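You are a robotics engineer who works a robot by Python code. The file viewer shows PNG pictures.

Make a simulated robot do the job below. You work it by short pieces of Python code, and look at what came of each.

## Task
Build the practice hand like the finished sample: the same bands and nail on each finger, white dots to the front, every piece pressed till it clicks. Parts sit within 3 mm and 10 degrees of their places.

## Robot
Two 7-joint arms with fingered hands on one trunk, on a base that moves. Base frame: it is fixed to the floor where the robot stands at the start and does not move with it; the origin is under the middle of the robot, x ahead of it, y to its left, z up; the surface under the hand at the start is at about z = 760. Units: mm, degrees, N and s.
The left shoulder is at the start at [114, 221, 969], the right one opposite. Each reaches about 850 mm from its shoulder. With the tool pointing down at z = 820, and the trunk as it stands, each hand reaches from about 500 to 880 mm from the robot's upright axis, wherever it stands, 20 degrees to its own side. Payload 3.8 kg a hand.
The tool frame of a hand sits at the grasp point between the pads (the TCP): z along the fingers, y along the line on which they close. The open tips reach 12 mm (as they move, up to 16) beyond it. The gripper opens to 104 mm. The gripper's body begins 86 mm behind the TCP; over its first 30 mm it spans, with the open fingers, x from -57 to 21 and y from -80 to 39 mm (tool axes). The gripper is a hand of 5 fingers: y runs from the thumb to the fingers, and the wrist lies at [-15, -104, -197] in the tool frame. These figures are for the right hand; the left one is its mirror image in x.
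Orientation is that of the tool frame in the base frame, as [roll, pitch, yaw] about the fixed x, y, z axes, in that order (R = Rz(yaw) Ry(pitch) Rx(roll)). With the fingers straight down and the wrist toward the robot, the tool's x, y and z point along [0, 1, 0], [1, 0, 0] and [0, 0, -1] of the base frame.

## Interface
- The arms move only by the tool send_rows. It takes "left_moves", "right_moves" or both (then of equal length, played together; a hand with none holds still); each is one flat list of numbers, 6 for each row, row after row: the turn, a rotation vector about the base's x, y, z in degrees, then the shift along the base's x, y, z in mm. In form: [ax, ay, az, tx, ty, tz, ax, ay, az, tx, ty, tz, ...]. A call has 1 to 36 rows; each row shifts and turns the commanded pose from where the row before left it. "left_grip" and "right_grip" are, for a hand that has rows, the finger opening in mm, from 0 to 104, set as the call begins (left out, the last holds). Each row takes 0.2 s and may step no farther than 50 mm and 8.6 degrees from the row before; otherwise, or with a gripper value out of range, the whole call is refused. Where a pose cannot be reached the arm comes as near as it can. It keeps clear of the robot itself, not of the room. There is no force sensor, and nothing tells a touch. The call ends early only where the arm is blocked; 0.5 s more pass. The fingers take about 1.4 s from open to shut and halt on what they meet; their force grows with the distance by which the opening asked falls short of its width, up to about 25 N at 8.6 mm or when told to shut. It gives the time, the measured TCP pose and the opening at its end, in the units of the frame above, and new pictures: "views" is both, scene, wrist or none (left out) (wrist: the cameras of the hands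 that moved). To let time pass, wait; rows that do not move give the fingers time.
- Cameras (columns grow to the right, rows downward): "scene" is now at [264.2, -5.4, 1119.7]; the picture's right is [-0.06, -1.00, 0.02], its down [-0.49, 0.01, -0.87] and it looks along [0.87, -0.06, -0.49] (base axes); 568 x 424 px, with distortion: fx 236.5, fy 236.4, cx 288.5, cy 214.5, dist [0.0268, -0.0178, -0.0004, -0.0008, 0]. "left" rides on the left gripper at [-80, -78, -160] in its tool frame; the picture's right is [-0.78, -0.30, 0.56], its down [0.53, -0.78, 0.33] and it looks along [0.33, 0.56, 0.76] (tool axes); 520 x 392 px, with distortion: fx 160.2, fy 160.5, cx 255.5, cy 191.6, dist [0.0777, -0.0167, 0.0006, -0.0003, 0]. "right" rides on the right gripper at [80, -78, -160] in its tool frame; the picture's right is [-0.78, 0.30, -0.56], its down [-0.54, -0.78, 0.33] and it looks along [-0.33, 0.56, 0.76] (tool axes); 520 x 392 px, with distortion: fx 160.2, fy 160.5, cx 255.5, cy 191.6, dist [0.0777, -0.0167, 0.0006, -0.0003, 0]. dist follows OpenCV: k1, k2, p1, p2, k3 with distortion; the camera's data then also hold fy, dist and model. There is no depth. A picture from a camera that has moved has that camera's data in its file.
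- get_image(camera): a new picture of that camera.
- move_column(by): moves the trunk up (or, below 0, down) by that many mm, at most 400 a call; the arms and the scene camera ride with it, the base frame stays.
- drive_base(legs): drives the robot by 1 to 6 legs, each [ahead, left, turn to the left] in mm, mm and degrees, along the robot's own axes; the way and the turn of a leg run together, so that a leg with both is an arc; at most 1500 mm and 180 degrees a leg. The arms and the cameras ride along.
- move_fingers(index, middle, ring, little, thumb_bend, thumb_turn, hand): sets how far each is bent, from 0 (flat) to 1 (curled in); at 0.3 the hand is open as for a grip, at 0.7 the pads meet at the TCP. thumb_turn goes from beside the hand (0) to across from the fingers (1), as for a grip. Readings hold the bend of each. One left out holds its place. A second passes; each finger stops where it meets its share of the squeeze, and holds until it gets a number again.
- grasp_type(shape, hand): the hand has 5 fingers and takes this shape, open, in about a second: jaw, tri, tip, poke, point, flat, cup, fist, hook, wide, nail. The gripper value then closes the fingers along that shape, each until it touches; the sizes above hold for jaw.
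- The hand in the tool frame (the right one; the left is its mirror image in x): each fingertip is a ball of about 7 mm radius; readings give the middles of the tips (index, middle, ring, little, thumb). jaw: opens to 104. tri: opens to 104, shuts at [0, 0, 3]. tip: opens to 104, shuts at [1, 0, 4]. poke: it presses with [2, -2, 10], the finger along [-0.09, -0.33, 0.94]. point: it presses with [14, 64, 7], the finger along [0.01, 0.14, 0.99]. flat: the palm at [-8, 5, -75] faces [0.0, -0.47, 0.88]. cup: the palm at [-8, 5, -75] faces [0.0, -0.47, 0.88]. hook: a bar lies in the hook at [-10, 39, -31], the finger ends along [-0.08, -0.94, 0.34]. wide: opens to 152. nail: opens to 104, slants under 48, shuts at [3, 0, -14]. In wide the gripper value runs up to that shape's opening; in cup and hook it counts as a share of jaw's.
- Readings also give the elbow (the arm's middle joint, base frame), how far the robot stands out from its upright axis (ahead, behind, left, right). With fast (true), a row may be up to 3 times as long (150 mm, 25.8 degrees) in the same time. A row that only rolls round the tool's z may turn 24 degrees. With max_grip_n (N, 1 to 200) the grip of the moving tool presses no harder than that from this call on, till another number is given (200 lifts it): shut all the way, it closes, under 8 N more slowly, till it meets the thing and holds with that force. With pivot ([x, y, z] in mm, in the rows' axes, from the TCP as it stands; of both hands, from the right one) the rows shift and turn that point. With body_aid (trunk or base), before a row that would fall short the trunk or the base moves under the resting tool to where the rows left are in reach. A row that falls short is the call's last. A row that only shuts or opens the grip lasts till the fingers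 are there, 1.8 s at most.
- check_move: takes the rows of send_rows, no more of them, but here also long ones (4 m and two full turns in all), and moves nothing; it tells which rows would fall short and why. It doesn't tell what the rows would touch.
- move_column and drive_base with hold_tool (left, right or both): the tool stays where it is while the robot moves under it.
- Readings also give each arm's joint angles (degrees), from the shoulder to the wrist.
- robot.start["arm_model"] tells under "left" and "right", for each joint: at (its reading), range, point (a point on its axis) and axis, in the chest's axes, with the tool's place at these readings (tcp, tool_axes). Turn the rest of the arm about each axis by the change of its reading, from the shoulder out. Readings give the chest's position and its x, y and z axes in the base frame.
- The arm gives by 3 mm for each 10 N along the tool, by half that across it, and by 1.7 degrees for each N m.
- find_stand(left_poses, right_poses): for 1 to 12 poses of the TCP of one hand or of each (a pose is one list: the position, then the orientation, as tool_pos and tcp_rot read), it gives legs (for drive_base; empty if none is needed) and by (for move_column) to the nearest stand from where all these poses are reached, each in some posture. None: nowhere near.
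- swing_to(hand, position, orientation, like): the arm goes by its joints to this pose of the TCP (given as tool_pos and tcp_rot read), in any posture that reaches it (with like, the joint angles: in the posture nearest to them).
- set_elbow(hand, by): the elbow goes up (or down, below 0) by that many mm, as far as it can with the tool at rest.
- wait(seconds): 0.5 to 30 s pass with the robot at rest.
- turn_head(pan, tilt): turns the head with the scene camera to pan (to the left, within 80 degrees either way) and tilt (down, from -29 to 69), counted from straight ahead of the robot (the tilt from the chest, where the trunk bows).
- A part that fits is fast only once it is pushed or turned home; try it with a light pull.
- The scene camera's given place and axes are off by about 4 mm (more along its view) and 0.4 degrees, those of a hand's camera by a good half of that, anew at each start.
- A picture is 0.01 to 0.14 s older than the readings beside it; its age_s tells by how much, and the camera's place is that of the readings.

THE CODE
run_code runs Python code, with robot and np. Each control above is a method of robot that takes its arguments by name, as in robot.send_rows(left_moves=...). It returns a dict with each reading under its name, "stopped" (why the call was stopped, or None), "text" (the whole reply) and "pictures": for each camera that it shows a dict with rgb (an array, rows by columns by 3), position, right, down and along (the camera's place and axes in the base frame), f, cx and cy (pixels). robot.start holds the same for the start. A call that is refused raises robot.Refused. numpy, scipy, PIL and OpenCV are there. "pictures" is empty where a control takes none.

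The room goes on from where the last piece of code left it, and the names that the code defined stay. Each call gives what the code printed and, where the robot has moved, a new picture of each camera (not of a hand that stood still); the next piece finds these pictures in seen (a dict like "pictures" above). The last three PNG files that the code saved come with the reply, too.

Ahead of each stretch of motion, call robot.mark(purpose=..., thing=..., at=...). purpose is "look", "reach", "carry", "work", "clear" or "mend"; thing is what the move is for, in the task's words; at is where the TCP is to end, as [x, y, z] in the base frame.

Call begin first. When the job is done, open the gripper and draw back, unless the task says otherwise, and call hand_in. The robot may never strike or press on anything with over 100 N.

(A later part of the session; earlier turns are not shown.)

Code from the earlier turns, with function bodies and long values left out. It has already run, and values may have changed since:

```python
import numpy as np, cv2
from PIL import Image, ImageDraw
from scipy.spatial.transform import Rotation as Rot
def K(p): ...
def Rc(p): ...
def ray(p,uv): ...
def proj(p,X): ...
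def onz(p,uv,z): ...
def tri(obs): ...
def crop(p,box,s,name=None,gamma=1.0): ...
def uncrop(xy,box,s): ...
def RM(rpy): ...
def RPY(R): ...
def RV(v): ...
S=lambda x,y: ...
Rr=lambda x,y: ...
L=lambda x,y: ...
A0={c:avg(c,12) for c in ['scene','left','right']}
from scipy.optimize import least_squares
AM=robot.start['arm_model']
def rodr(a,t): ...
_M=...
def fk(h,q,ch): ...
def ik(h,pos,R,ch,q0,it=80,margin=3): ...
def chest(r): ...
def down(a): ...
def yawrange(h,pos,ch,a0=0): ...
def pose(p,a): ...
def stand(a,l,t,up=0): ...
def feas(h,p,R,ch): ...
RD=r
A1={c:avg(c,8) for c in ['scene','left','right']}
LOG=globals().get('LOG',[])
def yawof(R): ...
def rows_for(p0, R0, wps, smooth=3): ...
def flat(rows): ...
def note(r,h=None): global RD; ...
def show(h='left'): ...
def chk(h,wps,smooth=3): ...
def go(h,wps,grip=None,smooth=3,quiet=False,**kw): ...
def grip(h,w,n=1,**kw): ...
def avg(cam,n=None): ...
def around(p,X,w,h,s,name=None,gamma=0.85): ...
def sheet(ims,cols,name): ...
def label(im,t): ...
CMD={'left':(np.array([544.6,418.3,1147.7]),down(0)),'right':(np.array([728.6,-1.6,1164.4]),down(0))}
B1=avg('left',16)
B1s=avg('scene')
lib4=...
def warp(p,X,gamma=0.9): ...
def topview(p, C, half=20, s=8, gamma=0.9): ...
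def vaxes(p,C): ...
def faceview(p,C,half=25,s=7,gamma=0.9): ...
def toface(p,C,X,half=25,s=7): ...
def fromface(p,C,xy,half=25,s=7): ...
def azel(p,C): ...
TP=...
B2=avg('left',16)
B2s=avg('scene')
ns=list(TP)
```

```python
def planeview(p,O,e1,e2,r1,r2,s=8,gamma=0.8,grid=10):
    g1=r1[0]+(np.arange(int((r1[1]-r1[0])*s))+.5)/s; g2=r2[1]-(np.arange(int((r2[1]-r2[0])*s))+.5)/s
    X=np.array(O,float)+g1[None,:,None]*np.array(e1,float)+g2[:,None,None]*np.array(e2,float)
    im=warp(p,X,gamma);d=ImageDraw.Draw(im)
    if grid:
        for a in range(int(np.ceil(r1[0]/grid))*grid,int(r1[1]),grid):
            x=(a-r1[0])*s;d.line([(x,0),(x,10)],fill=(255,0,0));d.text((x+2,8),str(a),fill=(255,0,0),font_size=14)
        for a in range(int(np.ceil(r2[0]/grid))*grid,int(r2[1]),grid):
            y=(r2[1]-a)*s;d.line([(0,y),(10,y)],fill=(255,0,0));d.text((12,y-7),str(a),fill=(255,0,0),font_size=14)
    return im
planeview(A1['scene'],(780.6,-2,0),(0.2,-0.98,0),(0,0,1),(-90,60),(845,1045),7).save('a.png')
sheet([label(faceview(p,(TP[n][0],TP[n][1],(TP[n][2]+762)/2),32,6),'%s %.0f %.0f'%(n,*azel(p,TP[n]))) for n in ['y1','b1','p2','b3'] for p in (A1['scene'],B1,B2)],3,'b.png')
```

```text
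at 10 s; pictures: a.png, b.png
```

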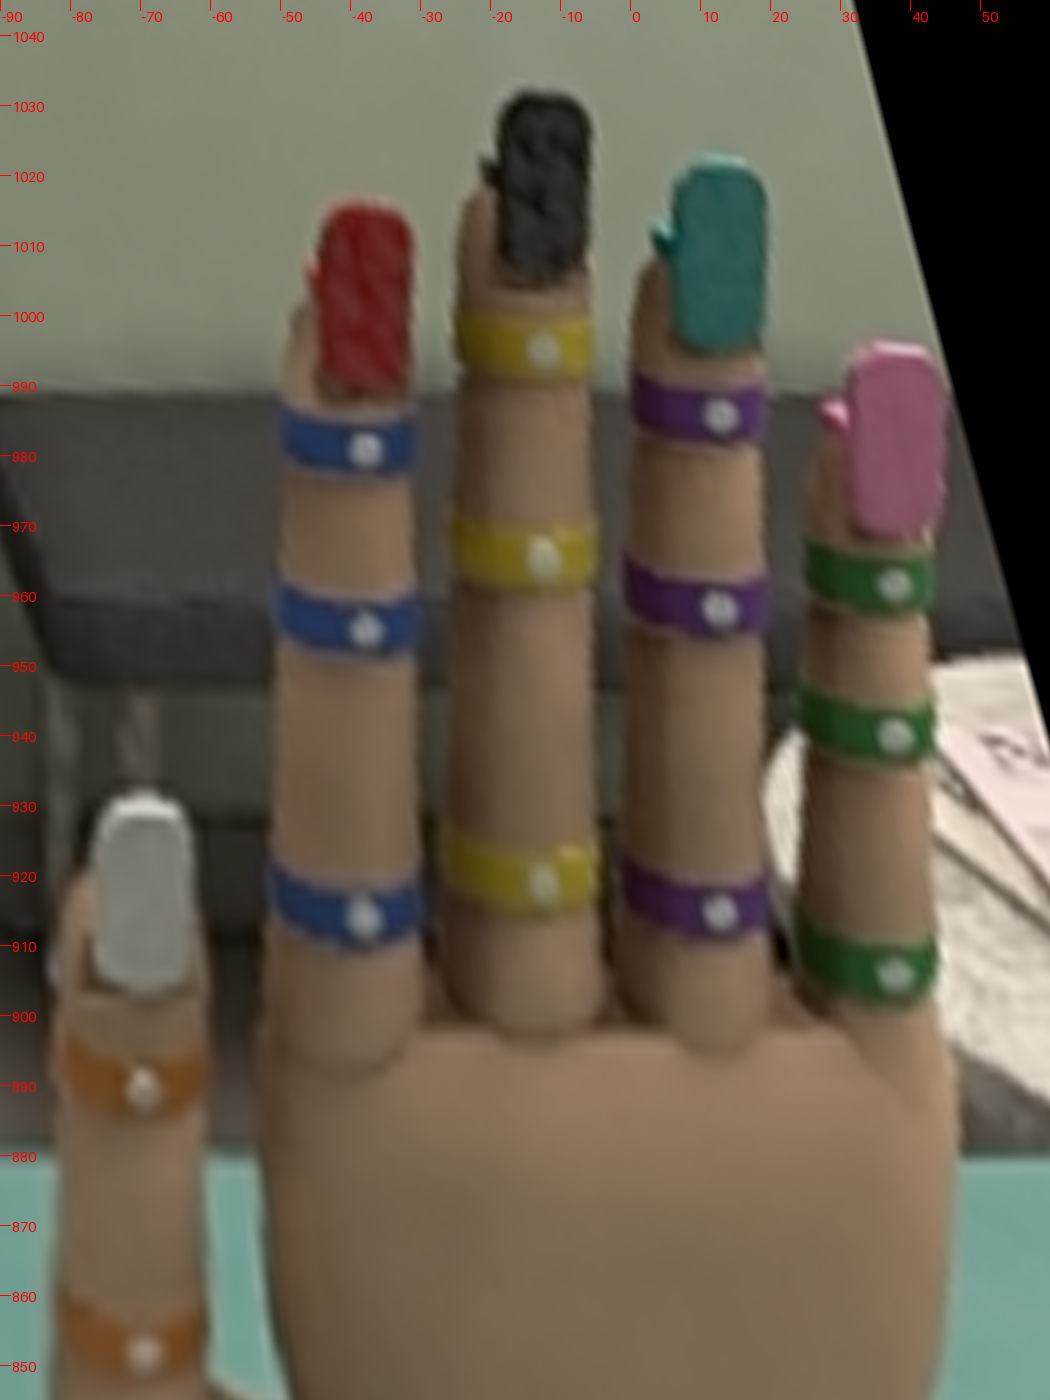

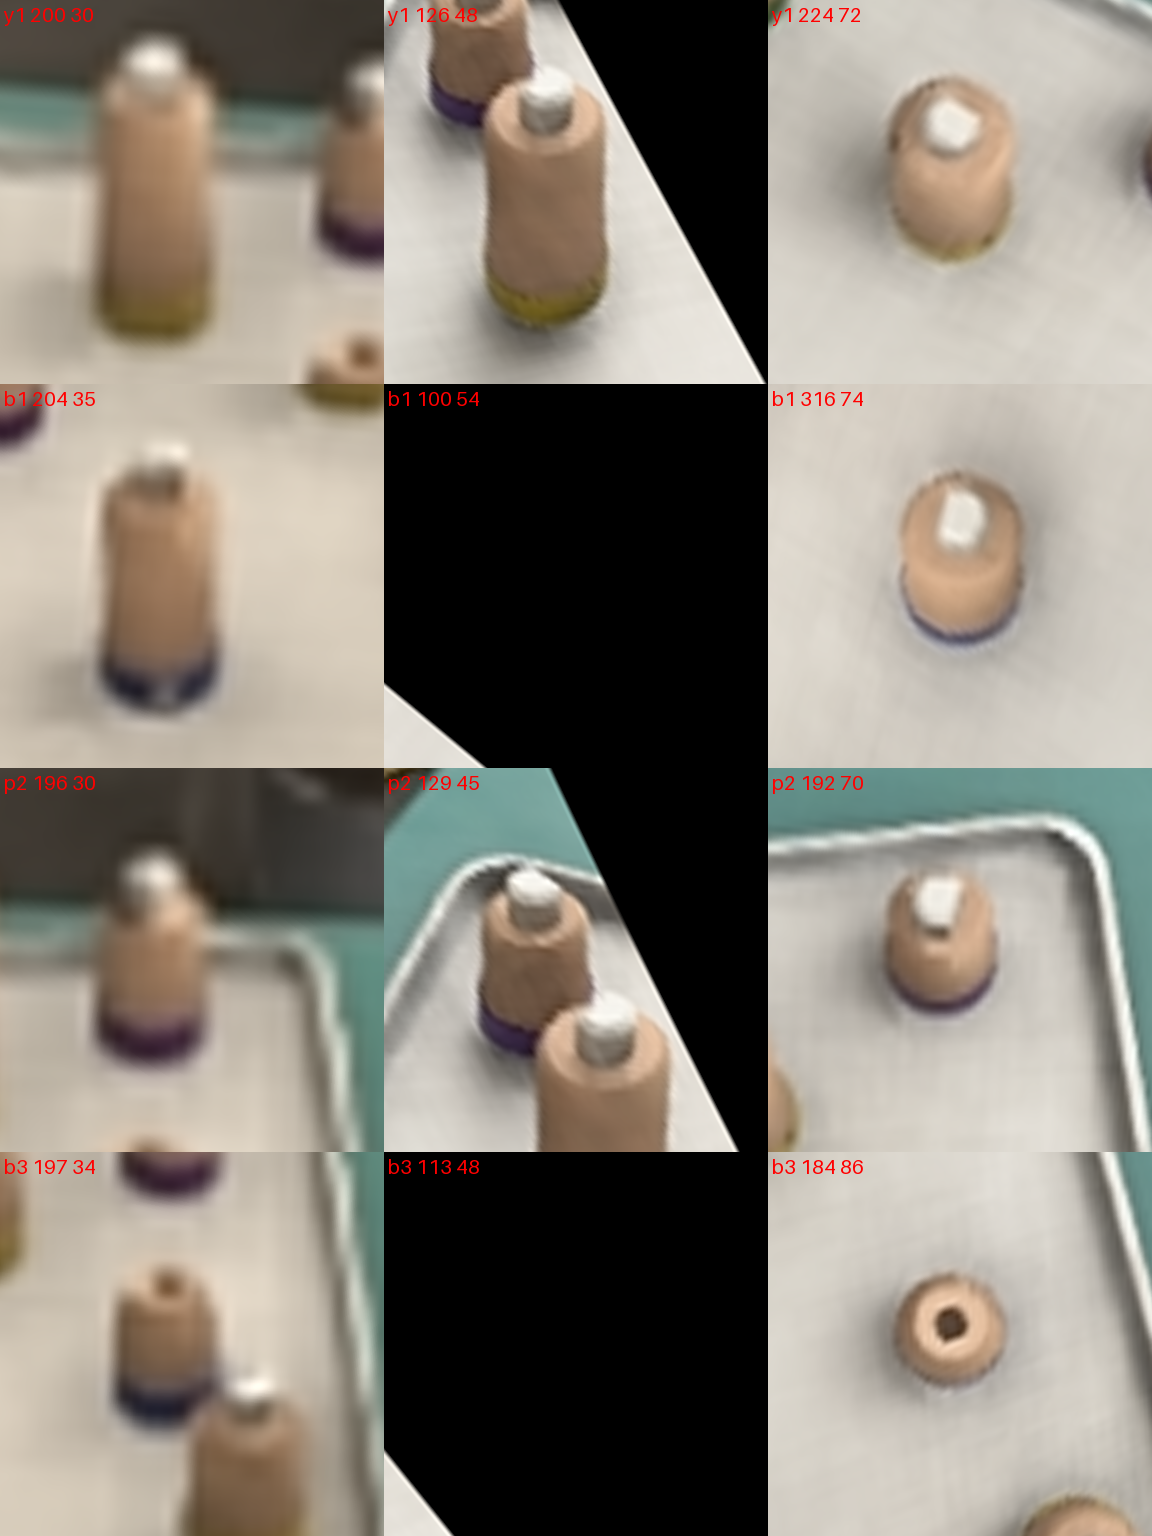

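```python
lib5=r'''
from scipy.ndimage import map_coordinates, spline_filter
def adj(p,*ds):
    q=dict(p);R=Rc(p);pos=np.array(p['position'],float)
    for d in ds:
        pos=pos+np.array(d[:3])@R; R=RV(d[3:6]).T@R
    q['position']=pos;q['right'],q['down'],q['along']=R;return q
def feat(p):
    if '_f' not in p:
        lab=cv2.cvtColor(np.asarray(p['rgb'],np.float32)/255,cv2.COLOR_RGB2Lab)
        p['_f']=[spline_filter(lab[...,i],3) for i in range(3)]
    return p['_f']
def sample(p,uv):
    return np.stack([map_coordinates(f,[uv[...,1],uv[...,0]],order=3,prefilter=False,mode='nearest') for f in feat(p)],-1)
def find_edges(p,uv,n,sig=1.0,rng=2.5):
    s=np.arange(-rng-.5,rng+.51,0.125);t=np.c_[-n[:,1],n[:,0]]
    pr=np.mean([sample(p,uv[:,None]+s[None,:,None]*n[:,None]+k*t[:,None]) for k in(-.5,0,.5)],0)
    g=np.linalg.norm(pr[:,8:]-pr[:,:-8],axis=2);ss=s[4:-4]
    pk=(g[:,1:-1]>=g[:,:-2])&(g[:,1:-1]>=g[:,2:])
    sc=np.where(pk,np.sqrt(g[:,1:-1])*np.exp(-ss[1:-1]**2/2/sig**2),0);i=sc.argmax(1)+1;k=np.arange(len(uv))
    a,b,c=g[k,i-1],g[k,i],g[k,i+1];off=ss[i]+0.125*np.clip(0.5*(a-c)/(a-2*b+c-1e-9),-1,1)
    H,W=p['rgb'].shape[:2];ok=(sc.max(1)>0)&(uv[:,0]>3)&(uv[:,0]<W-4)&(uv[:,1]>3)&(uv[:,1]<H-4)
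    return uv+off[:,None]*n,np.where(ok,b,0)
def frame(u):
    u=np.array(u,float);u/=np.linalg.norm(u);a=np.cross([0,1.,0],u);a/=np.linalg.norm(a);return a,np.cross(u,a),u
def arc(cam,B,u,z,r,a0,a1,n):
    # angles counted from the side facing the camera, counter-clockwise from above
    a,b,u=frame(u);C=B+z*u;d=cam-C;az=np.arctan2(d@b,d@a);t=az+np.radians(np.linspace(a0,a1,n))
    e=np.cos(t)[:,None]*a+np.sin(t)[:,None]*b
    return C+r*e,np.cross(u,e)
def side(cam,B,u,z0,r0,z1,r1,sg,n):
    a,b,u=frame(u);zs=np.linspace(z0,z1,n);rs=np.linspace(r0,r1,n);k=(r1-r0)/(z1-z0)
    d=cam-B;az=np.arctan2(d@b,d@a);h=np.hypot(d@a,d@b)
    t=az+sg*np.arccos(np.clip((r0+k*(d@u-z0))/h,-1,1));e=np.cos(t)*a+np.sin(t)*b
    return B+zs[:,None]*u+rs[:,None]*e,np.tile(u+k*e,(n,1))
def line(A,B,n):
    A=np.array(A,float);B=np.array(B,float);t=np.linspace(0.08,0.92,n)[:,None];return A+t*(B-A),np.tile((B-A)/np.linalg.norm(B-A),(n,1))
def cat(l): return np.vstack([a for a,b in l]),np.vstack([b for a,b in l])
def pn(p,X,T):
    uv=proj(p,X);t=proj(p,X+0.1*T)-uv;t/=np.linalg.norm(t,axis=1)[:,None]+1e-12;return uv,np.c_[t[:,1],-t[:,0]]
def hidden(cam,X,cyls):
    h=np.zeros(len(X),bool)
    for (x,y,z0,z1,r) in cyls:
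        d=cam-X;o=np.array([x,y])-X[:,:2];dd=(d[:,:2]**2).sum(1)+1e-9;tc=(o*d[:,:2]).sum(1)/dd
        m=r*r-((o-tc[:,None]*d[:,:2])**2).sum(1);w=np.sqrt(np.maximum(m,0)/dd)
        t0=np.maximum(tc-w,0);t1=np.minimum(tc+w,1);za=X[:,2]+t0*d[:,2];zb=X[:,2]+t1*d[:,2]
        h|=(m>0)&(t1>t0)&(np.minimum(za,zb)<z1)&(np.maximum(za,zb)>z0)
    return h
def overlay(p,C,X,half=25,s=7,M=None,gamma=0.85):
    im=faceview(p,C,half,s,gamma);d=ImageDraw.Draw(im)
    for x,y in toface(p,C,X,half,s): d.ellipse([x-1,y-1,x+1,y+1],fill=(0,255,255))
    if M is not None and len(M):
        for x,y in toface(p,C,p['position']+100*ray(p,M).reshape(-1,3),half,s): d.ellipse([x-1,y-1,x+1,y+1],fill=(255,0,0))
    return im
def seg_contour(cam,B,u,rb,rt,L,tip=False):
    l=[arc(cam,B,u,0.6,rb,-80,80,11)]
    el=np.degrees(np.arcsin((cam-B)[2]/np.linalg.norm(cam-B)))
    if el<68:
        for sg in(-1,1):
            l.append(side(cam,B,u,2,rb,7,rb,sg,2))
            if not tip: l.append(side(cam,B,u,10,rb-.4,L-3,rt,sg,6))
    if not tip:
        l+= [arc(cam,B,u,L-.7,rt,95,145,4),arc(cam,B,u,L-.7,rt,-145,-95,4)]
    else: l.append(arc(cam,B,u,L,2.5,0,324,10))
    return cat(l)
'''
open('lib5.py','w').write(lib5); exec(lib5)
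DIM={'o1':[10.7,10,37],'o3':[10.5,0,29],'b1':[10.4,9.4,40],'b2':[9.9,8.6,25],'b3':[9.3,0,24],'y1':[10.7,9.7,45],'y2':[10.2,9,29],'y3':[9.6,0,26],'p1':[10.2,9.3,42],'p2':[9.8,8.6,27],'p3':[9.3,0,25],'g1':[9.6,8.7,33],'g2':[9.2,8,21],'g3':[8.8,0,22]}
Z0=763.
def tray_ov(p,n,xy=None,z0=None):
    B=np.r_[TP[n][:2] if xy is None else xy,Z0 if z0 is None else z0];X,T=seg_contour(p['position'],B,[0,0,1],*DIM[n],n[1]=='3')
    return label(overlay(p,B+[0,0,DIM[n][2]/2],X,28,6),n)
sheet([tray_ov(p,n) for p,ns in[(A1['scene'],['y1','b1','p2','b3','g1','o3']),(B1,['y1','p1','p3','g2','b2','o3']),(B2,['o1','b1','y2','b3','g3','p2'])] for n in ns],6,'a.png')
KN={'thumb':[553,261,855,10.5],'index':[559,231.4,914,10.3],'mid':[564.2,206.9,918.5,10.6],'ring':[569.3,183,914.5,10.2],'little':[574.6,158.7,906,9.6]}
def kn_ov(p,n):
    k=KN[n];X,T=arc(p['position'],np.array(k[:3]),[0,0,1],0,k[3],0,340,18)
    return label(overlay(p,k[:3],X,20,8),n)
sheet([kn_ov(p,n) for p in(A1['scene'],A0['scene'],A1['left']) for n in KN],5,'b.png')
```

```text
at 10 s; pictures: b.png
```

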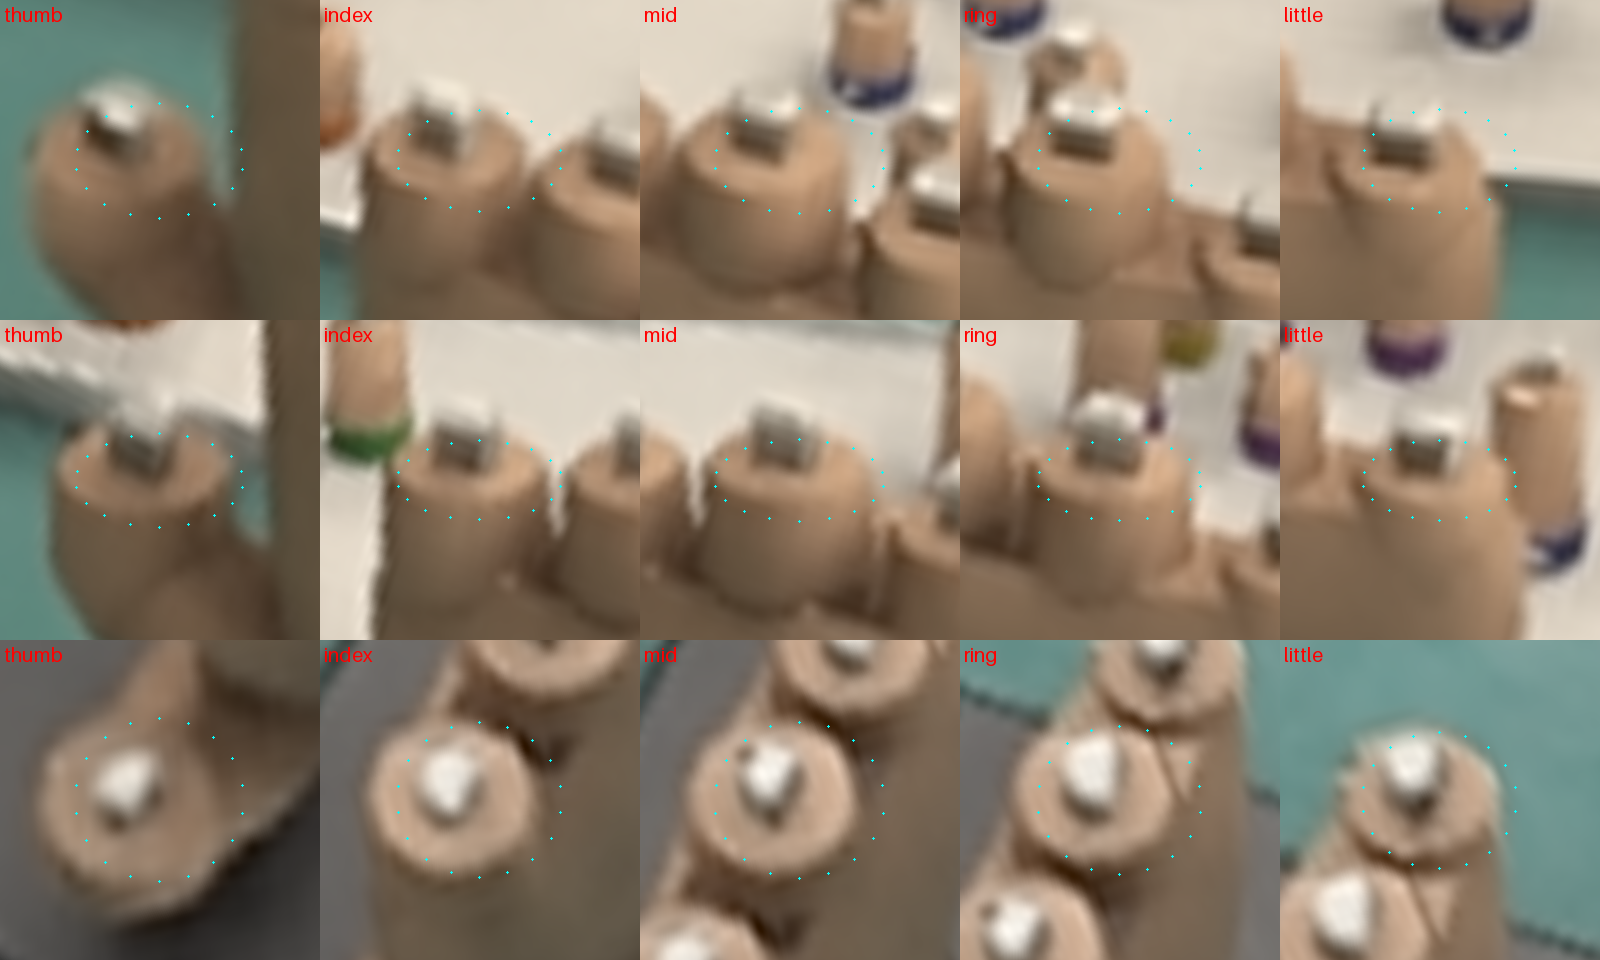

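```python
for c in A0: A0[c]['cam']=c; A1[c]['cam']=c
V=[A0['scene'],A0['left'],A0['right'],A1['scene'],A1['left'],A1['right'],B1,B1s,B2,B2s]
def selfmask(p):
    m=np.full(p['rgb'].shape[:2],255,np.uint8)
    if p['cam']!='scene':
        poly=np.array([(0,225),(110,215),(190,155),(235,160),(270,190),(290,260),(290,290),(215,275),(165,300),(110,392),(0,392)])
        if p['cam']=='right': poly=np.c_[511-poly[:,0],poly[:,1]]; poly[0,0]=poly[-1,0]=520
        cv2.fillPoly(m,[poly.astype(np.int32)],0)
    return m
sift=cv2.SIFT_create(4000,contrastThreshold=0.02)
def sf(p):
    g=cv2.cvtColor(np.clip(p['rgb'],0,255).astype(np.uint8),cv2.COLOR_RGB2GRAY)
    g=cv2.resize(g,None,fx=2,fy=2,interpolation=cv2.INTER_CUBIC)
    k,d=sift.detectAndCompute(g,cv2.resize(selfmask(p),None,fx=2,fy=2))
    return (np.array([x.pt for x in k])-0.25+.5)/2-.5,d
F=[sf(p) for p in V]
bf=cv2.BFMatcher();pairs=[]
for i in range(len(V)):
    for j in range(i+1,len(V)):
        if np.linalg.norm(V[i]['position']-V[j]['position'])<30: continue
        ms=[m for m,n in bf.knnMatch(F[i][1],F[j][1],k=2) if m.distance<0.72*n.distance]
        good=[]
        for m in ms:
            a,b=F[i][0][m.queryIdx],F[j][0][m.trainIdx]
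            da,db=ray(V[i],a),ray(V[j],b);t=V[j]['position']-V[i]['position'];t=t/np.linalg.norm(t)
            n1=np.cross(t,da);e=(n1@db)/np.linalg.norm(n1)
            if abs(e)<0.03 and db@t<da@t+0.01: good.append((a,b,e))
        if len(good)>5: pairs.append((i,j,np.array([g[0] for g in good]),np.array([g[1] for g in good]))); print(i,j,len(good),'%.2f %.2f'%(np.degrees(np.median([g[2] for g in good])),np.degrees(np.std([g[2] for g in good]))),end=' | ')
PT={}
def addpt(n,i,uv): PT.setdefault(n,[]).append((i,np.array(uv,float)))
for i,l in {3:[(122,140),(128,150),(123,148),(126,148),(126,158)],0:[(141,148),(146,145),(145,143),(148,143),(145,147)],4:[(128,155),(131,160),(131,156),(134,160),(138,155)]}.items():
    for n,xy in zip(KN,l): addpt('K'+n,i,fromface(V[i],KN[n][:3],xy,20,8))
old={'baseFL':[(308,958),(118,1005),(765,765)],'baseFR':[(1022,815),(745,1085),(1170,455)],'baseBR':[(1022,553),(870,838),None],
 'o3':[(274,432),(232,371),(268,592)],'g1':[(305,285),(320,183),(150,517)],'p1':[(610,213),(675,282),(260,350)],'y3':[(650,208),(727,255),(238,340)],
 'g2':[(752,192),(835,295),(290,283)],'p3':[(724,245),(778,352),(325,323)],'y1':[(868,152),(948,345),(366,183)],'p2':[(957,148),(1035,360),(392,137)],
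 'b3':[(963,237),(990,466),(487,187)],'y2':[(998,258),(1000,532),(570,172)],'g3':[(1016,331),(979,604),(641,207)],'b1':[(808,272),(823,475),(462,288)],'b2':[None,(588,382),(328,427)],'o1':[None,(625,500),(441,413)]}
for n,l in old.items():
    for i,f,xy in zip((0,2,1),(S,Rr,L),l):
        if xy: addpt(n,i,f(*xy)[1])
mid=lambda n:(TP[n][0],TP[n][1],(TP[n][2]+762)/2)
for k,(n,xy) in enumerate(zip(['o3','g1','b2','p1','y3','p3','g2','y1','p2'],[(209,182),(577,147),(973,178),(173,510),(550,537),(936,552),(145,913),(553,855),(930,890)])):
    addpt(n,6,fromface(B1,mid(n),(xy[0]-392*(k%3),xy[1]-392*(k//3)),28,7))
for k,(n,xy) in enumerate(zip(list(TP),[(171,48),(505,69),(842,100),None,(157,481),(494,423),(841,513),(1178,425),(167,720),(480,770),(848,767),None,(177,1092),(521,1158)])):
    if xy: addpt(n,8,fromface(B2,mid(n),(xy[0]-336*(k%4),xy[1]-336*(k//4)),24,7))
for n,xy in {'o3':(133,507),'g1':(205,257),'b2':(548,380),'p1':(635,180),'p3':(797,257),'g2':(864,152),'b1':(950,355),'y1':(1088,100),'p2':(1264,100),'b3':(1263,308),'y2':(1335,388),'g3':(1358,557),'o1':(638,495)}.items(): addpt(n,3,uncrop(xy,(260,188),11))
for n,xy in {'o3':(310,679),'b2':(379,473),'b1':(568,299),'o1':(541,466),'b3':(590,164),'y2':(710,161),'g3':(814,213),'y1':(426,158),'p3':(374,331),'g2':(318,270),'p1':(294,369)}.items(): addpt(n,4,uncrop(xy,(270,115),8))
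names=list(PT);X0=np.array([tri([(V[i],uv) for i,uv in PT[n]])[0] for n in names])
cams=['scene','left','right']
loc=[(ray(V[i],a)@Rc(V[i]).T,ray(V[j],b)@Rc(V[j]).T) for i,j,a,b in pairs]
def unpack(x):
    return x[:18].reshape(3,6),x[18:18+6*len(V)].reshape(-1,6),x[18+6*len(V):].reshape(-1,3)
def rob(r,c=2.): return r/ (1+(r/c)**2)**0.35
def res(x):
    m,d,X=unpack(x);Q=[adj(p,m[cams.index(p['cam'])],d[i]) for i,p in enumerate(V)]
    o=[(m/np.array([[3,3,4,.3,.3,.3],[2,2,2.5,.2,.2,.2],[2,2,2.5,.2,.2,.2]])).ravel(),(d/np.array([.8,.8,.8,.12,.12,.12])).ravel()]
    RR=[Rc(q) for q in Q]
    for (i,j,a,b),(la,lb) in zip(pairs,loc):
        da,db=la@RR[i],lb@RR[j];t=Q[j]['position']-Q[i]['position'];t/=np.linalg.norm(t)
        n1=np.cross(t,da);n2=np.cross(t,db);e=(n1*db).sum(1)/np.sqrt((n1**2).sum(1)+(n2**2).sum(1))
        o.append(rob(e/0.002))
    for i in range(len(V)):
        ks=[(k,uv) for k,n in enumerate(names) for ii,uv in PT[n] if ii==i]
        if ks: o.append(rob(((proj(Q[i],X[[k for k,_ in ks]])-np.array([u for _,u in ks]))/0.35).ravel()))
    return np.concatenate(o)
sol=least_squares(res,np.r_[np.zeros(18+6*len(V)),X0.ravel()],max_nfev=30)
m,d,X=unpack(sol.x);np.set_printoptions(precision=2);print();print(m);print(d)
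Q=[adj(p,m[cams.index(p['cam'])],d[i]) for i,p in enumerate(V)]
for n,x in zip(names,X): print(n,x,np.round([np.linalg.norm(proj(Q[i],x)-uv) for i,uv in PT[n]],1))
```

```text
0 1 15 -0.26 0.53 | 0 2 38 -0.24 0.29 | 0 3 62 0.30 0.29 | 0 4 7 -0.31 0.79 | 0 5 38 -0.21 0.49 | 0 7 43 0.28 0.44 | 0 8 6 0.19 0.66 | 0 9 38 0.29 0.36 | 1 2 10 -0.66 0.59 | 1 3 33 -0.32 0.51 | 1 4 312 0.01 0.36 | 1 5 6 -0.37 0.35 | 1 6 40 0.04 0.23 | 1 7 39 -0.32 0.61 | 1 9 29 -0.30 0.55 | 2 4 8 -0.57 0.17 | 2 5 227 0.07 0.20 | 3 4 27 -0.40 0.16 | 3 5 6 -0.80 0.35 | 3 6 30 0.09 0.54 | 3 8 6 0.20 0.64 | 4 5 10 0.16 0.67 | 4 6 30 0.04 0.73 | 4 7 38 -0.32 0.76 | 4 9 25 -0.37 0.68 | 6 8 11 -0.30 0.51 | 6 9 11 0.01 0.76 | 
[[ 0.42  0.67 -2.62 -0.07  0.42 -0.1 ]
 [ 2.22  0.96 -0.3  -0.17  0.21 -0.04]
 [ 1.67  0.11 -3.82  0.15 -0.09  0.  ]]
[[-0.9   0.2  -0.21 -0.05 -0.04  0.02]
 [-0.38 -0.22 -0.11 -0.01 -0.01 -0.  ]
 [ 0.37 -0.21 -0.3  -0.   -0.06  0.04]
 [ 0.07 -0.08 -0.46  0.03  0.02 -0.03]
 [ 0.62  0.27 -0.33 -0.06  0.01  0.05]
 [-0.11  0.22 -0.09  0.06  0.02 -0.04]
 [ 0.24  0.25  0.55 -0.04  0.07 -0.01]
 [ 0.46 -0.59  0.29 -0.02  0.04 -0.02]
 [-0.13 -0.15 -0.14  0.05  0.01 -0.06]
 [ 0.4   0.53  0.28  0.03  0.05  0.02]]
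Kthumb [550.89 261.76 855.03] [0.3 0.5 0.2]
Kindex [557.17 231.83 914.  ] [0.2 0.2 0. ]
Kmid [562.23 207.41 919.11] [0.1 0.1 0.3]
Kring [567.49 183.22 915.2 ] [0.2 0.1 0.2]
Klittle [572.16 158.43 906.48] [0.2 0.3 0.2]
baseFL [495.49 265.5  776.68] [0.1 0.3 0.3]
baseFR [530.96 101.75 774.55] [0.4 0.3 0.1]
baseBR [633.24 124.19 776.55] [0.1 0.1]
o3 [688.02 392.48 791.1 ] [0.3 0.2 0.6 0.2 0.2 0.2 0.3]
g1 [767.92 427.36 800.79] [0.5 0.3 0.3 0.2 0.4]
p1 [809.72 328.82 810.86] [0.2 0.2 0.3 0.2 0.2 0.3 0.4]
y3 [849.31 336.35 788.72] [0.6 0.1 0.1 0.2 0. ]
g2 [863.61 296.66 789.59] [0.4 0.4 0.9 0.1 0.2 0.3 0.3]
p3 [820.56 294.17 787.13] [0.7 0.7 0.3 0.1 0.2 0.4 0.5]
y1 [860.49 238.5  813.56] [0.2 0.1 0.2 0.1 0.1 0.2 0.4]
p2 [896.69 211.12 795.87] [0.2 0.2 0.6 0.1 0.1 0. ]
b3 [828.12 191.71 786.4 ] [0.2 0.4 0.1 0.2 0.1 0.1]
y2 [791.91 166.66 796.19] [0.4 0.1 0.5 0.1 0.5 0.3]
g3 [755.1  153.16 785.  ] [0.3 0.1 0.6 0.  0.3 0.4]
b1 [764.56 234.77 808.43] [0.7 0.3 0.5 0.1 0.3 0.3]
b2 [753.54 324.   793.4 ] [0.3 0.4 0.2 0.1 0.6]
o1 [710.31 277.69 804.26] [0.  0.2 0.1 0.1 0.6]
at 10 s; pictures: none, as the robot has not moved
```

```python
MOUNT={c:m[i].copy() for i,c in enumerate(cams)}
def cal(p):
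    feat(p); return adj(p,MOUNT[p['cam']])
XY={n:X[names.index(n)][:2].copy() for n in TP}
for n in KN: KN[n][:3]=list(X[names.index('K'+n)])
Z0=761.7
for n,L_ in {'o3':29.5,'y3':27,'p3':25.5,'b3':24.8,'g3':23.3}.items(): DIM[n][2]=L_
PHI={'o1':286,'o3':40,'b1':215,'b2':205,'b3':344,'y1':354,'y2':120,'y3':20,'p1':66,'p2':272,'p3':126,'g1':156,'g2':105,'g3':26}
def chk2(h,seq):
    # seq of (pos,yaw), yaw unwrapped from the present one
    p0,R0=CMD[h];a0=yawof(R0);rows=[]
    for p,a in seq:
        n=max(1,int(np.ceil(abs(a-a0)/45)))
        for k in range(n): rows.append(np.r_[0,0,(a-a0)/n,(np.array(p)-p0)/n])
        p0=np.array(p,float);a0=a
    t=robot.check_move(**{h+'_moves':flat(rows)})['text']
    return '%d rows: '%len(rows)+' / '.join(l for l in t.split('\n') if 'fingertips' not in l)
def pk(n,dz=0): return np.r_[XY[n],Z0+min(DIM[n][2]-6,30)+dz]
print('o1',chk2('left',[(pk('o1',50),100),(pk('o1'),100),(pk('o1',110),100),((551,262,930),6),((551,262,882),6)]))
for n,a in [('o3',-110),('o3',-130),('p1',-114),('p1',-100),('p1',80),('y1',60),('y1',0),('p2',90),('p2',70),('p2',50),('g2',-75),('y2',-60),('g3',-120),('y3',70),('b3',15)]:
    print(n,a,chk2('left',[(pk(n,60),a),(pk(n),a)]))
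```

```text
o1 8 rows: left hand would fall short: row 8 (row 8: joint 4 at its end (1 is at the shoulder); short by 12.0 mm and 0.0 degrees; the last pose is in reach with the trunk moved by -50.0 mm; with body_aid the robot looks for a place from which the rows are in reach)
o3 -110 5 rows: every row is in reach
o3 -130 5 rows: every row is in reach
p1 -114 5 rows: left hand would fall short: row 4, 5 (row 4: joint 2 at its end (1 is at the shoulder); short by 6.0 mm and 32.0 degrees; no clear posture reaches the last pose from here; it does with the base 100.0 mm ahead and 0.0 to the left; it does with the tool turned by [11.0, -28.0, 0.0] degrees about the base axes; with body_aid the robot looks for a place from which the rows are in reach)
p1 -100 5 rows: left hand would fall short: row 4, 5 (row 4: joint 2 at its end (1 is at the shoulder); short by 4.0 mm and 17.0 degrees; no clear posture reaches the last pose from here; it does with the base 100.0 mm ahead and 0.0 to the left; it does with the tool turned by [17.0, -25.0, 0.0] degrees about the base axes; with body_aid the robot looks for a place from which the rows are in reach)
p1 80 2 rows: every row is in reach
y1 60 2 rows: left hand would fall short: row 1, 2 (row 1: joint 2 at its end (1 is at the shoulder); short by 30.0 mm and 5.0 degrees; another posture of the arm reaches the last pose; with body_aid the robot looks for a place from which the rows are in reach)
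y1 0 2 rows: every row is in reach
p2 90 3 rows: left hand would fall short: row 1, 2, 3 (row 1: joint 2 at its end (1 is at the shoulder); short by 24.0 mm and 7.0 degrees; no clear posture reaches the last pose from here; it does with the base 100.0 mm ahead and 0.0 to the left; it does with the tool turned by [0.0, -30.0, 0.0] degrees about the base axes; with body_aid the robot looks for a place from which the rows are in reach)
p2 70 2 rows: left hand would fall short: row 1, 2 (row 1: joint 2 at its end (1 is at the shoulder); short by 77.0 mm and 14.0 degrees; another posture of the arm reaches the last pose; with body_aid the robot looks for a place from which the rows are in reach)
p2 50 2 rows: left hand would fall short: row 1, 2 (row 1: joint 2 at its end (1 is at the shoulder); short by 64.0 mm and 3.0 degrees; another posture of the arm reaches the last pose; with body_aid the robot looks for a place from which the rows are in reach)
g2 -75 4 rows: left hand would fall short: row 3, 4 (row 3: joint 2 at its end (1 is at the shoulder); short by 8.0 mm and 14.0 degrees; the last pose is in reach with the trunk moved by -50.0 mm; with body_aid the robot looks for a place from which the rows are in reach)
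y2 -60 4 rows: every row is in reach
g3 -120 5 rows: left hand would fall short: row 4, 5 (row 4: joint 2 at its end (1 is at the shoulder); short by 13.0 mm and 12.0 degrees; another posture of the arm reaches the last pose; with body_aid the robot looks for a place from which the rows are in reach)
y3 70 2 rows: every row is in reach
b3 15 2 rows: every row is in reach
at 10 s; pictures: scene
```

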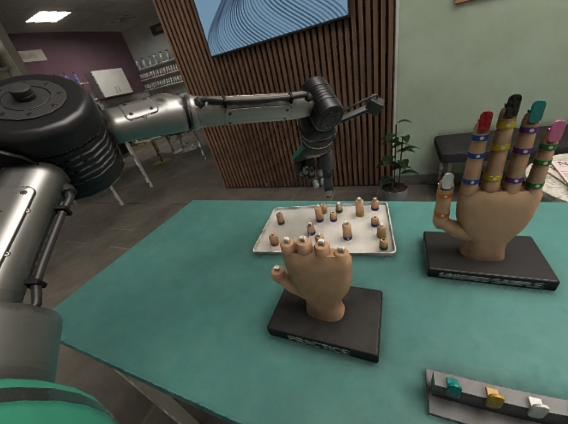

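```python
I0=(np.zeros(3),np.eye(3))
for h in AM:
    p,R,pts,axs=fk(h,np.zeros(7),I0); print(h,p);print(R);print(np.c_[pts,axs])
ch=chest(RD)
q,e,pts=ik('left',np.array([551,262,882.]),down(6),ch,AM['left']['at'],200,margin=-10);print(q,e,np.linalg.norm(pts[5]-pts[1]))
p=cal(A1['scene'])
for uv in [(35,327),(193,200),(200,424),(568,201),(118,373),(165,424)]: print(uv,onz(p,uv,760),onz(p,uv,720))
p=cal(A0['scene'])
for uv in [(490,324),(352,197),(425,350),(395,424)]: print(uv,onz(p,uv,760),onz(p,uv,720))
for l in LOG: 
    r=l[2]; p,R,pts,axs=fk('left',r['left_joint angles'],chest(r)); print(p-l[1]['left'][0],np.array(r['left_tool_pos'])-l[1]['left'][0],pts[3]-r['left_elbow'])
```

```text
left [   4.71  206.2  -840.11]
[[ 0.   0.8 -0.6]
 [ 1.   0.   0. ]
 [ 0.  -0.6 -0.8]]
[[  39.6   152.      0.2     0.     -1.     -0.  ]
 [  39.6   221.      0.2     1.      0.      0.  ]
 [  39.62  220.99  -87.4    -0.     -0.      1.  ]
 [  69.32  221.03 -291.77   -0.     -1.     -0.  ]
 [  39.81  221.1  -396.77   -0.     -0.      1.  ]
 [  39.91  221.2  -619.74   -0.     -1.     -0.  ]
 [  39.97  221.2  -674.76   -0.     -0.      1.  ]]
right [   4.65 -205.88 -840.28]
[[ 0.   0.8 -0.6]
 [ 1.   0.   0. ]
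 [ 0.  -0.6 -0.8]]
[[  39.6  -152.2     0.1     0.     -1.     -0.  ]
 [  39.6  -221.2     0.09   -1.      0.     -0.  ]
 [  39.63 -221.21  -87.51    0.      0.     -1.  ]
 [  69.3  -221.16 -291.98   -0.     -1.     -0.  ]
 [  39.81 -221.14 -396.91    0.      0.     -1.  ]
 [  39.87 -221.03 -619.93   -0.     -1.     -0.  ]
 [  39.89 -221.   -674.86    0.      0.     -1.  ]]
[  44.12   75.55    7.1   145.62   73.61 -100.13   56.48] 0.17584017356345238 242.25902624997423
(35, 327) [275.54 752.53 760.  ] [265.69 830.99 720.  ]
(193, 200) [797.61 872.4  760.  ] [846.3 964.3 720. ]
(200, 424) [357.01 275.2  760.  ] [356.3  300.15 720.  ]
(568, 201) [1013.45 -152.28  760.  ] [1086.33 -175.24  720.  ]
(118, 373) [329.85 455.66 760.  ] [326.09 500.84 720.  ]
(165, 424) [332.38 318.69 760.  ] [328.91 348.52 720.  ]
(490, 324) [ 506.64 -382.06  760.  ] [ 533.83 -423.84  720.  ]
(352, 197) [1024.33 -292.43  760.  ] [1108.99 -324.25  720.  ]
(425, 350) [ 467.2  -241.04  760.  ] [ 490.02 -267.16  720.  ]
(395, 424) [ 379.78 -152.47  760.  ] [ 392.9  -168.77  720.  ]
[-0.46  0.73 -0.22] [0.5 0.3 0.3] [-0.87 -0.29 -2.17]
[-2.31 -0.82 -2.01] [-0.8 -1.3 -2.3] [-0.21 -2.   -2.48]
[0.03 0.25 0.57] [ 0.  -1.1  0.4] [ 2.1 -1.3 -0.1]
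at 10 s; pictures: none, as the robot has not moved
```

```python
lib6=r'''
_Z={h:fk(h,np.zeros(7),(np.zeros(3),np.eye(3))) for h in AM}
def _ry(a): c,s=np.cos(a),np.sin(a);return np.array([[c,0,s],[0,1,0],[-s,0,c]])
_E=np.array([29.7,0,-292.]);_F=np.array([-29.5,0,-328.])
_q4=np.linspace(11,144,400);_d4=np.array([np.linalg.norm(_E+_ry(-np.radians(q))@_F) for q in _q4])
PSI=np.arange(-180,180,5.)
def wrap(a): return (np.asarray(a)+180)%360-180
def aik(h,pos,R,ch):
    # all postures over the elbow's swivel (0 = up, positive = out to the arm's own side): q[branch(2),wrist(2),psi,7], elbow, wrist, shoulder
    p0,R0,pts,axs=_Z[h];sg=1 if h=='left' else -1
    Rw=R@R0.T;W=np.array(pos,float)+Rw@(pts[5]-p0);S_=ch[0]+ch[1]@pts[1];w=W-S_;D=np.linalg.norm(w)
    if D>_d4[0] or D<_d4[-1]: return None
    q4=np.interp(D,_d4[::-1],_q4[::-1]);R4=_ry(-np.radians(q4));v=(_E+R4@_F)/D;e=_E-(_E@v)*v;e/=np.linalg.norm(e)
    n=w/D;up=np.array([0,0,1.])-n[2]*n;up/=np.linalg.norm(up);out=sg*np.cross(up,n)
    ps=np.radians(PSI);ee=np.cos(ps)[:,None]*up+np.sin(ps)[:,None]*out
    Rs=np.einsum('i,j->ij',n,v)[None]+ee[:,:,None]*e[None,None]+np.cross(n,ee)[:,:,None]*np.cross(v,e)[None,None]
    El=S_+Rs@_E
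    a=Rot.from_matrix(ch[1].T@Rs).as_euler('YXZ',degrees=True)
    b=Rot.from_matrix(np.transpose(Rs@R4,(0,2,1))@Rw).as_euler('ZYZ',degrees=True)
    sh=np.c_[-a[:,0],sg*a[:,1],sg*a[:,2]];sh2=np.c_[wrap(sh[:,0]+180),wrap(180-sh[:,1]),wrap(sh[:,2]+180)]
    wr=np.c_[sg*b[:,0],-b[:,1],sg*b[:,2]];wr2=np.c_[wrap(wr[:,0]+180),-wr[:,1],wrap(wr[:,2]+180)]
    q=np.array([[np.c_[s,np.full(len(PSI),q4),w_] for w_ in(wr,wr2)] for s in(sh2,sh)])
    rg=_M[h]['rng'];mg=np.minimum(q-rg[:,0],rg[:,1]-q).min(-1)
    return dict(q=q,mg=mg,E=El,W=W,S=S_,D=D)
def segdist(A,B,P):
    # A,B: (n,3) ; P: (m,3) -> (n,m)
    d=B-A;t=np.clip(((P[None]-A[:,None])*d[:,None]).sum(2)/(d*d).sum(1)[:,None],0,1)
    return np.linalg.norm(A[:,None]+t[...,None]*d[:,None]-P[None],axis=2)
def armclear(s,P):
    E=s['E'];W=np.tile(s['W'],(len(E),1));S_=np.tile(s['S'],(len(E),1))
    return np.minimum.reduce([segdist(E,W,P).min(1)-38,segdist(S_,E,P).min(1)-50,np.linalg.norm(E[:,None]-P[None],axis=2).min(1)-65,np.linalg.norm(W[:,None]-P[None],axis=2).min(1)-48])
'''
open('lib6.py','w').write(lib6); exec(lib6)
s=aik('left',CMD['left'][0],CMD['left'][1],chest(RD));k=np.linalg.norm(s['E']-RD['left_elbow'],axis=1).argmin();print(PSI[k],s['q'][0,0,k],s['q'][1,0,k],RD['left_joint angles'])
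for l in LOG[:2]:
    r=l[2];s=aik('left',*l[1]['left'],chest(r));k=np.linalg.norm(s['E']-r['left_elbow'],axis=1).argmin();print(PSI[k])
FING={'o':'thumb','b':'index','y':'mid','p':'ring','g':'little'}
def zbot(n): return KN[FING[n[0]]][2]+sum(DIM[m][2] for m in DIM if m[0]==n[0] and m[1]<n[1])
def colpts(tops):
    P_=[]
    for f,zt in tops.items():
        for z in np.arange(zt,850,-20): P_.append([KN[FING[f]][0],KN[FING[f]][1],z])
    return np.array(P_)
SAMP=np.array([[780.6+0.2*l,-2-0.98*l,z] for l,zt in[(-68,932),(-37,1016),(-12,1032),(12,1022),(37,996)] for z in np.arange(zt,800,-25)])
OB=np.vstack([colpts({'o':932,'b':1004,'y':1000,'p':992,'g':984}),SAMP])
def gz(n): return min(DIM[n][2]-5,30) if n[1]!='3' else 19
def best(pos,a,ch,ob=OB,h='left'):
    s=aik(h,pos,down(a),ch)
    if s is None: return [-99,-99]
    c=armclear(s,ob)-10 if ob is not None else np.full(len(PSI),99.)
    head=ch[0]+ch[1]@np.array([45,0,195.]);ch_=np.array([head+[0,0,0],ch[0]+ch[1]@[0,0,-30.]])
    c2=armclear(dict(s,S=s['E']+1e-3),ch_)-115
    ok=(c>20)&(c2>0)&(PSI>-30)
    return [np.where(ok,s['mg'][b,0],-99).max() for b in(0,1)]
def table(ch):
    sym=lambda m:'#' if min(m)>3 else 'A' if m[0]>3 else 'b' if m[1]>3 else '.'
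    print('      '+''.join('%-6d'%a for a in range(-180,180,60))+'    '+''.join('%-6d'%a for a in range(-180,180,60)))
    for n in PHI:
        k=KN[FING[n[0]]];D_=192-PHI[n]
        print('%s %4d'%(n,wrap(PHI[n]-180))+''.join(sym(best(np.r_[XY[n],Z0+gz(n)],a,ch)) for a in range(-180,180,10)),'  ',''.join(sym(best([k[0],k[1],zbot(n)+gz(n)+10],a,ch,None)) for a in range(-180,180,10)))
for st in [(120,0,0),(60,480,-60),(100,330,-35)]:
    print(st);table(stand(*st))
up=lambda x,y,t,z:(np.array([x,y,z],float),RV([0,0,t]))
for st in [(200,0,0,1150),(130,400,-30,1150)]:
    print('upright',st);table(up(*st))
```

```text
60.0 [-30.35 140.57  49.06  84.05  82.84 -74.13  85.06] [ 149.65   39.43 -130.94   84.05   82.84  -74.13   85.06] [-29.2, 141.3, 47.2, 84.2, 83.8, -73.1, 85.3]
105.0
65.0
(120, 0, 0)
      -180  -120  -60   0     60    120       -180  -120  -60   0     60    120   
Traceback (most recent call last):
  File "code19", line 63, in <module>
    print(st);table(stand(*st))
              ~~~~~^^^^^^^^^^^^
  File "code19", line 61, in table
    print('%s %4d'%(n,wrap(PHI[n]-180))+''.join(sym(best(np.r_[XY[n],Z0+gz(n)],a,ch)) for a in range(-180,180,10)),'  ',''.join(sym(best([k[0],k[1],zbot(n)+gz(n)+10],a,ch,None)) for a in range(-180,180,10)))
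                                        ~~~~~~~^^^^^^^^^^^^^^^^^^^^^^^^^^^^^^^^^^^^^^^^^^^^^^^^^^^^^^^^^^^^^^^^^^^
  File "code19", line 61, in <genexpr>
    print('%s %4d'%(n,wrap(PHI[n]-180))+''.join(sym(best(np.r_[XY[n],Z0+gz(n)],a,ch)) for a in range(-180,180,10)),'  ',''.join(sym(best([k[0],k[1],zbot(n)+gz(n)+10],a,ch,None)) for a in range(-180,180,10)))
                                                    ~~~~^^^^^^^^^^^^^^^^^^^^^^^^^^^^
  File "code19", line 53, in best
    c2=armclear(dict(s,S=s['E']+1e-3),ch_)-115
       ~~~~~~~~^^^^^^^^^^^^^^^^^^^^^^^^^^^
ValueError: operands could not be broadcast together with shapes (72,3) (5184,3)
at 10 s; pictures: none, as the robot has not moved
```

```python
def best(pos,a,ch,ob=OB,h='left'):
    s=aik(h,pos,down(a),ch)
    if s is None: return [-99,-99]
    c=armclear(s,ob)-10 if ob is not None else np.full(len(PSI),99.)
    ch_=np.array([ch[0]+ch[1]@np.array([45,0,195.]),ch[0]+ch[1]@[0,0,-30.]])
    c2=segdist(s['E'],np.tile(s['W'],(len(PSI),1)),ch_).min(1)-160
    ok=(c>15)&(c2>0)&(PSI>-30)
    return [np.where(ok,s['mg'][b,0],-99).max() for b in(0,1)]
def table(ch):
    sym=lambda m:'#' if min(m)>2 else 'A' if m[0]>2 else 'b' if m[1]>2 else '.'
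    print('       '+''.join('%-6d'%a for a in range(-180,180,60))+'    '+''.join('%-6d'%a for a in range(-180,180,60)))
    for n in PHI:
        k=KN[FING[n[0]]]
        print('%s %4d'%(n,wrap(PHI[n]-180))+''.join(sym(best(np.r_[XY[n],Z0+gz(n)],a,ch)) for a in range(-180,180,10)),'  ',''.join(sym(best([k[0],k[1],zbot(n)+gz(n)+10],a,ch,None)) for a in range(-180,180,10)))
for st in [(120,0,0),(60,480,-60),(100,330,-35)]:
    print(st);table(stand(*st))
up=lambda x,y,t,z:(np.array([x,y,z],float),RV([0,0,t]))
for st in [(200,0,0,1150),(130,400,-30,1150)]:
    print('upright',st);table(up(*st))
```

```text
(120, 0, 0)
       -180  -120  -60   0     60    120       -180  -120  -60   0     60    120   
o1  106bbb################..........#bbb...    #################......###AAAAA..###
o3 -140.#################################..    A#######################AAAAAAA....A
b1   35......b#############.....bbb........    .A#####################AAAAA........
b2   25......b#######################bbb...    ...###################AAAAAA........
b3  164..........b##########...............    ...A##################AAAAA.........
y1  174...........bb#########bb............    .########################AAA........
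y2  -60........bb########.....b............    ...####################AAA..........
y3 -160............#############bb.........    ....##################AAAA..........
p1 -114..........#################bb.......    b########################A..........
p2   92.............bbbbbbbb...............    ..######################AA..........
p3  -54..........################bb........    ...####################AAA..........
g1  -24..........#####################bb...    b#########################.b......bb
g2  -75............b###########bb..........    b########################b..........
g3 -154......bb########........bb..........    ..######################A...........
(60, 480, -60)
       -180  -120  -60   0     60    120       -180  -120  -60   0     60    120   
o1  106###################.....####AA..####    ##################AAAAAAAA...AAA####
o3 -140A#####################AAAA#AAAAAAAA#    ##################AAAAAAAA...AAAAA##
b1   35.############################A......    ##################AAAAAAA.......AA##
b2   25###########################A#AAA.A##    #################AAAAAAA..........AA
b3  164.......#################............    #################AAAAAA............A
y1  174........##################..........    ##################AAAAA..........A##
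y2  -60.....###################............    #################AAAAA.............#
y3 -160......########################......    #################AAAAA..............
p1 -114...###########################AA....    ####################AAA...........##
p2   92..........##############............    ###################AAA.............#
p3  -54....##########################......    ##################AAAA..............
g1  -24AA############################AAA.A#    #######################b..........##
g2  -75.......#####################........    #####################A.............#
g3 -154....#####################...........    ####################AA.............#
(100, 330, -35)
       -180  -120  -60   0     60    120       -180  -120  -60   0     60    120   
o1  106###################.....####b..#####    ###########.........#####A..########
o3 -140############################AA.#####    ############.......##AAAAA.....#####
b1   35###########################bbb....bb    #####################AA..........###
b2   25##############################..####    ####################AAA...........##
b3  164.....b##################............    ###################AAA.............#
y1  174......###################bbb........    #####################A..........bb##
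y2  -60...bb##################b............    #####################A.............#
y3 -160....##########################b.....    ###################AA...............
p1 -114.##############################b....    ######################bb.......bbb##
p2   92.........##############bb...........    #####################b.............#
p3  -54..b##########################bb.....    ####################A..............b
g1  -24###############################A..##    #####################bbbbbb.....bbb#
g2  -75......#####################bbb......    ####################bbbb..........b#
g3 -154.bbb###################bbb..........    ####################bb.............b
upright (200, 0, 0, 1150)
       -180  -120  -60   0     60    120       -180  -120  -60   0     60    120   
o1  106bbbbbbbbbbb########......bbbbbbbb..b    ###############..........###...#####
o3 -140.bbbbbbbbbbb###############bbbbbbbb.    ###############..........####..#####
b1   35......bbbbbbbbbbbbbbbbbbbbbbbbbbb...    ###############.........#####..#####
b2   25.......bbbbbbbb######bbbbbbbbbbbb...    ###############.........#####..#####
b3  164..........bbbbbbbbbbbbbb............    ###############.........#####b.#####
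y1  174............bbbbbbbbbbbbbbb.........    ###############.........####b..#####
y2  -60........bbbbbbbbbbbbbbbb............    ###############........######b.#####
y3 -160.............bbbbbbbbbbbbbbb........    ###############........######b.#####
p1 -114...........bbbbbbbbbbbbbbbbbbb......    ###############........#####b.b#####
p2   92..............bbbbbbbbbbb...........    ###############........#####bb.#####
p3  -54...........bbbbbbbbbbbbbbbbbb.......    ###############.......######bb.#####
g1  -24...........bbbbbb######bbbbbbbbb....    ###############.......####bbb.bbbbbb
g2  -75.............bbbbbbbbbbbbbb.........    ###############.......####bbb.bbbbb#
g3 -154.....bbbbbbbbbbbbb..bbbbbb..........    ###############.......#####bbbbbbbb#
upright (130, 400, -30, 1150)
       -180  -120  -60   0     60    120       -180  -120  -60   0     60    120   
o1  106...bbbbbbbbbbbbbbbb.....bbbbb.......    bbbb############bbbbbbbbbbb.bbbbbbbb
o3 -140bbbbbbbb###########bbbbbbbbbb...bbbb    bbbb#############bbbbbbbbbb.bbbbbbbb
b1   35.......bbbbbbbbbbbbbbbbbb...........    bbbb############bbbbbbbbbbbbbbbbbbbb
b2   25.....bbbbbbbbbbbbbbbbbbbbbbbb.......    bbbb#############bbbbbbbbbbb.bbbbbbb
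b3  164............bbbbbbbb................    bbbb#############bbbbbbbbbbb.bbbbbbb
y1  174............bbbbbbbbb...............    bbbbbb#########bbbbbbbbbbbbb.bbbbbbb
y2  -60..........bbbbbbbbbb................    bbbbb###########bbbbbbbbbbbb..bbbbbb
y3 -160..........bbbbbbbbbbbbbb............    bbbbb###########bbbbbbbbbbbb..bbbbbb
p1 -114........bbbbbbbbbbbbbbbbbb..........    bbbbbbbb######bbbbbbbbbbbbbb..bbbbbb
p2   92....................................    bbbbbbb#######bbbbbbbbbbbbbb..bbbbbb
p3  -54.........bbbbbbbbbbbbbbb............    bbbbbbb########bbbbbbbbbbbbbb..bbbbb
g1  -24...bbbbbbb##########bbbbbbbbbbbb....    bbbbbbbbbbbbbbbbbbbbbbbbbbbb....bbbb
g2  -75...........bbbbbbbbbbb..............    bbbbbbbbbbbbbbbbbbbbbbbbbbbbb....bbb
g3 -154.........bbbbbbbbbb.................    bbbbbbbbbb#bbbbbbbbbbbbbbbbbb.....bb
at 10 s; pictures: none, as the robot has not moved
```

```python
WANT={'o1':-80,'o3':-130,'y1':0,'b1':35,'p1':-114,'g1':-24,'b2':25,'y2':-60,'p2':-88,'g2':-75,'b3':-16,'y3':20,'p3':-54,'g3':26}
out=[]
for x in (20,60,100):
  for y in (340,400,460):
    for t in (-45,-60,-75):
        ch=stand(x,y,t);c,s_=np.cos(np.radians(t)),np.sin(np.radians(t));rel=np.array([325-x,717-y]);lc=max(rel@[-s_,c]-302,abs(rel@[c,s_])-355)-30
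        mm=[]
        for n,a in WANT.items():
            k=KN[FING[n[0]]];pl=wrap(a+192-PHI[n])
            mm.append((best(np.r_[XY[n],Z0+gz(n)],a,ch)[0],min(best([k[0],k[1],zbot(n)+gz(n)+dz],pl,ch,None)[0] for dz in(-5,30))))
        mm=np.array(mm);bad=[n+('P','L')[j] for i,n in enumerate(WANT) for j in(0,1) if mm[i,j]<5]
        if lc>30: print(x,y,t,'leg %.0f'%lc,'min %.0f %.0f'%tuple(mm.min(0)),bad)
robot.mark(purpose="look",thing="floor to the left, before driving",at=[810,305,865])
r=robot.turn_head(pan=80,tilt=30);note(r)
```

```text
20 340 -45 leg 150 min -99 2 ['p2P', 'b3L', 'y3L', 'g3P']
20 340 -60 leg 121 min -99 1 ['o3L', 'p2P', 'p2L', 'b3L', 'y3L', 'g3P', 'g3L']
20 340 -75 leg 60 min -99 -99 ['o3L', 'b1L', 'p2P', 'p2L', 'b3L', 'y3L', 'g3P', 'g3L']
20 400 -45 leg 108 min -99 3 ['p2P', 'b3L', 'y3L', 'g3P', 'g3L']
20 400 -60 leg 91 min -99 3 ['p2P', 'b3L', 'y3L', 'g3P']
20 400 -75 leg 45 min -99 0 ['o3L', 'g1P', 'p2P', 'p2L', 'b3L', 'y3L', 'g3P', 'g3L']
20 460 -45 leg 65 min -99 -11 ['p1L', 'g1L', 'y2L', 'p2P', 'p2L', 'g2L', 'b3L', 'y3L', 'p3L', 'g3P', 'g3L']
20 460 -60 leg 61 min -99 3 ['p2P', 'y3L', 'g3P']
60 340 -45 leg 122 min 7 4 ['o3L', 'y3L']
60 340 -60 leg 86 min 7 -99 ['o3L', 'b1L', 'b3L', 'y3L']
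60 400 -45 leg 80 min -99 6 ['p2P']
60 400 -60 leg 56 min 14 2 ['o3L']
60 460 -45 leg 37 min -99 -4 ['p1L', 'g1L', 'y2L', 'p2P', 'p2L', 'g2L', 'y3L', 'p3L', 'g3P', 'g3L']
100 340 -45 leg 94 min 19 0 ['o3L']
100 340 -60 leg 51 min 0 -99 ['o3L', 'b1L', 'p1L', 'g1P', 'b2L', 'b3L', 'y3L']
100 400 -45 leg 51 min 11 3 ['g1L', 'g2L', 'p3L']
at 11 s; pictures: scene
```

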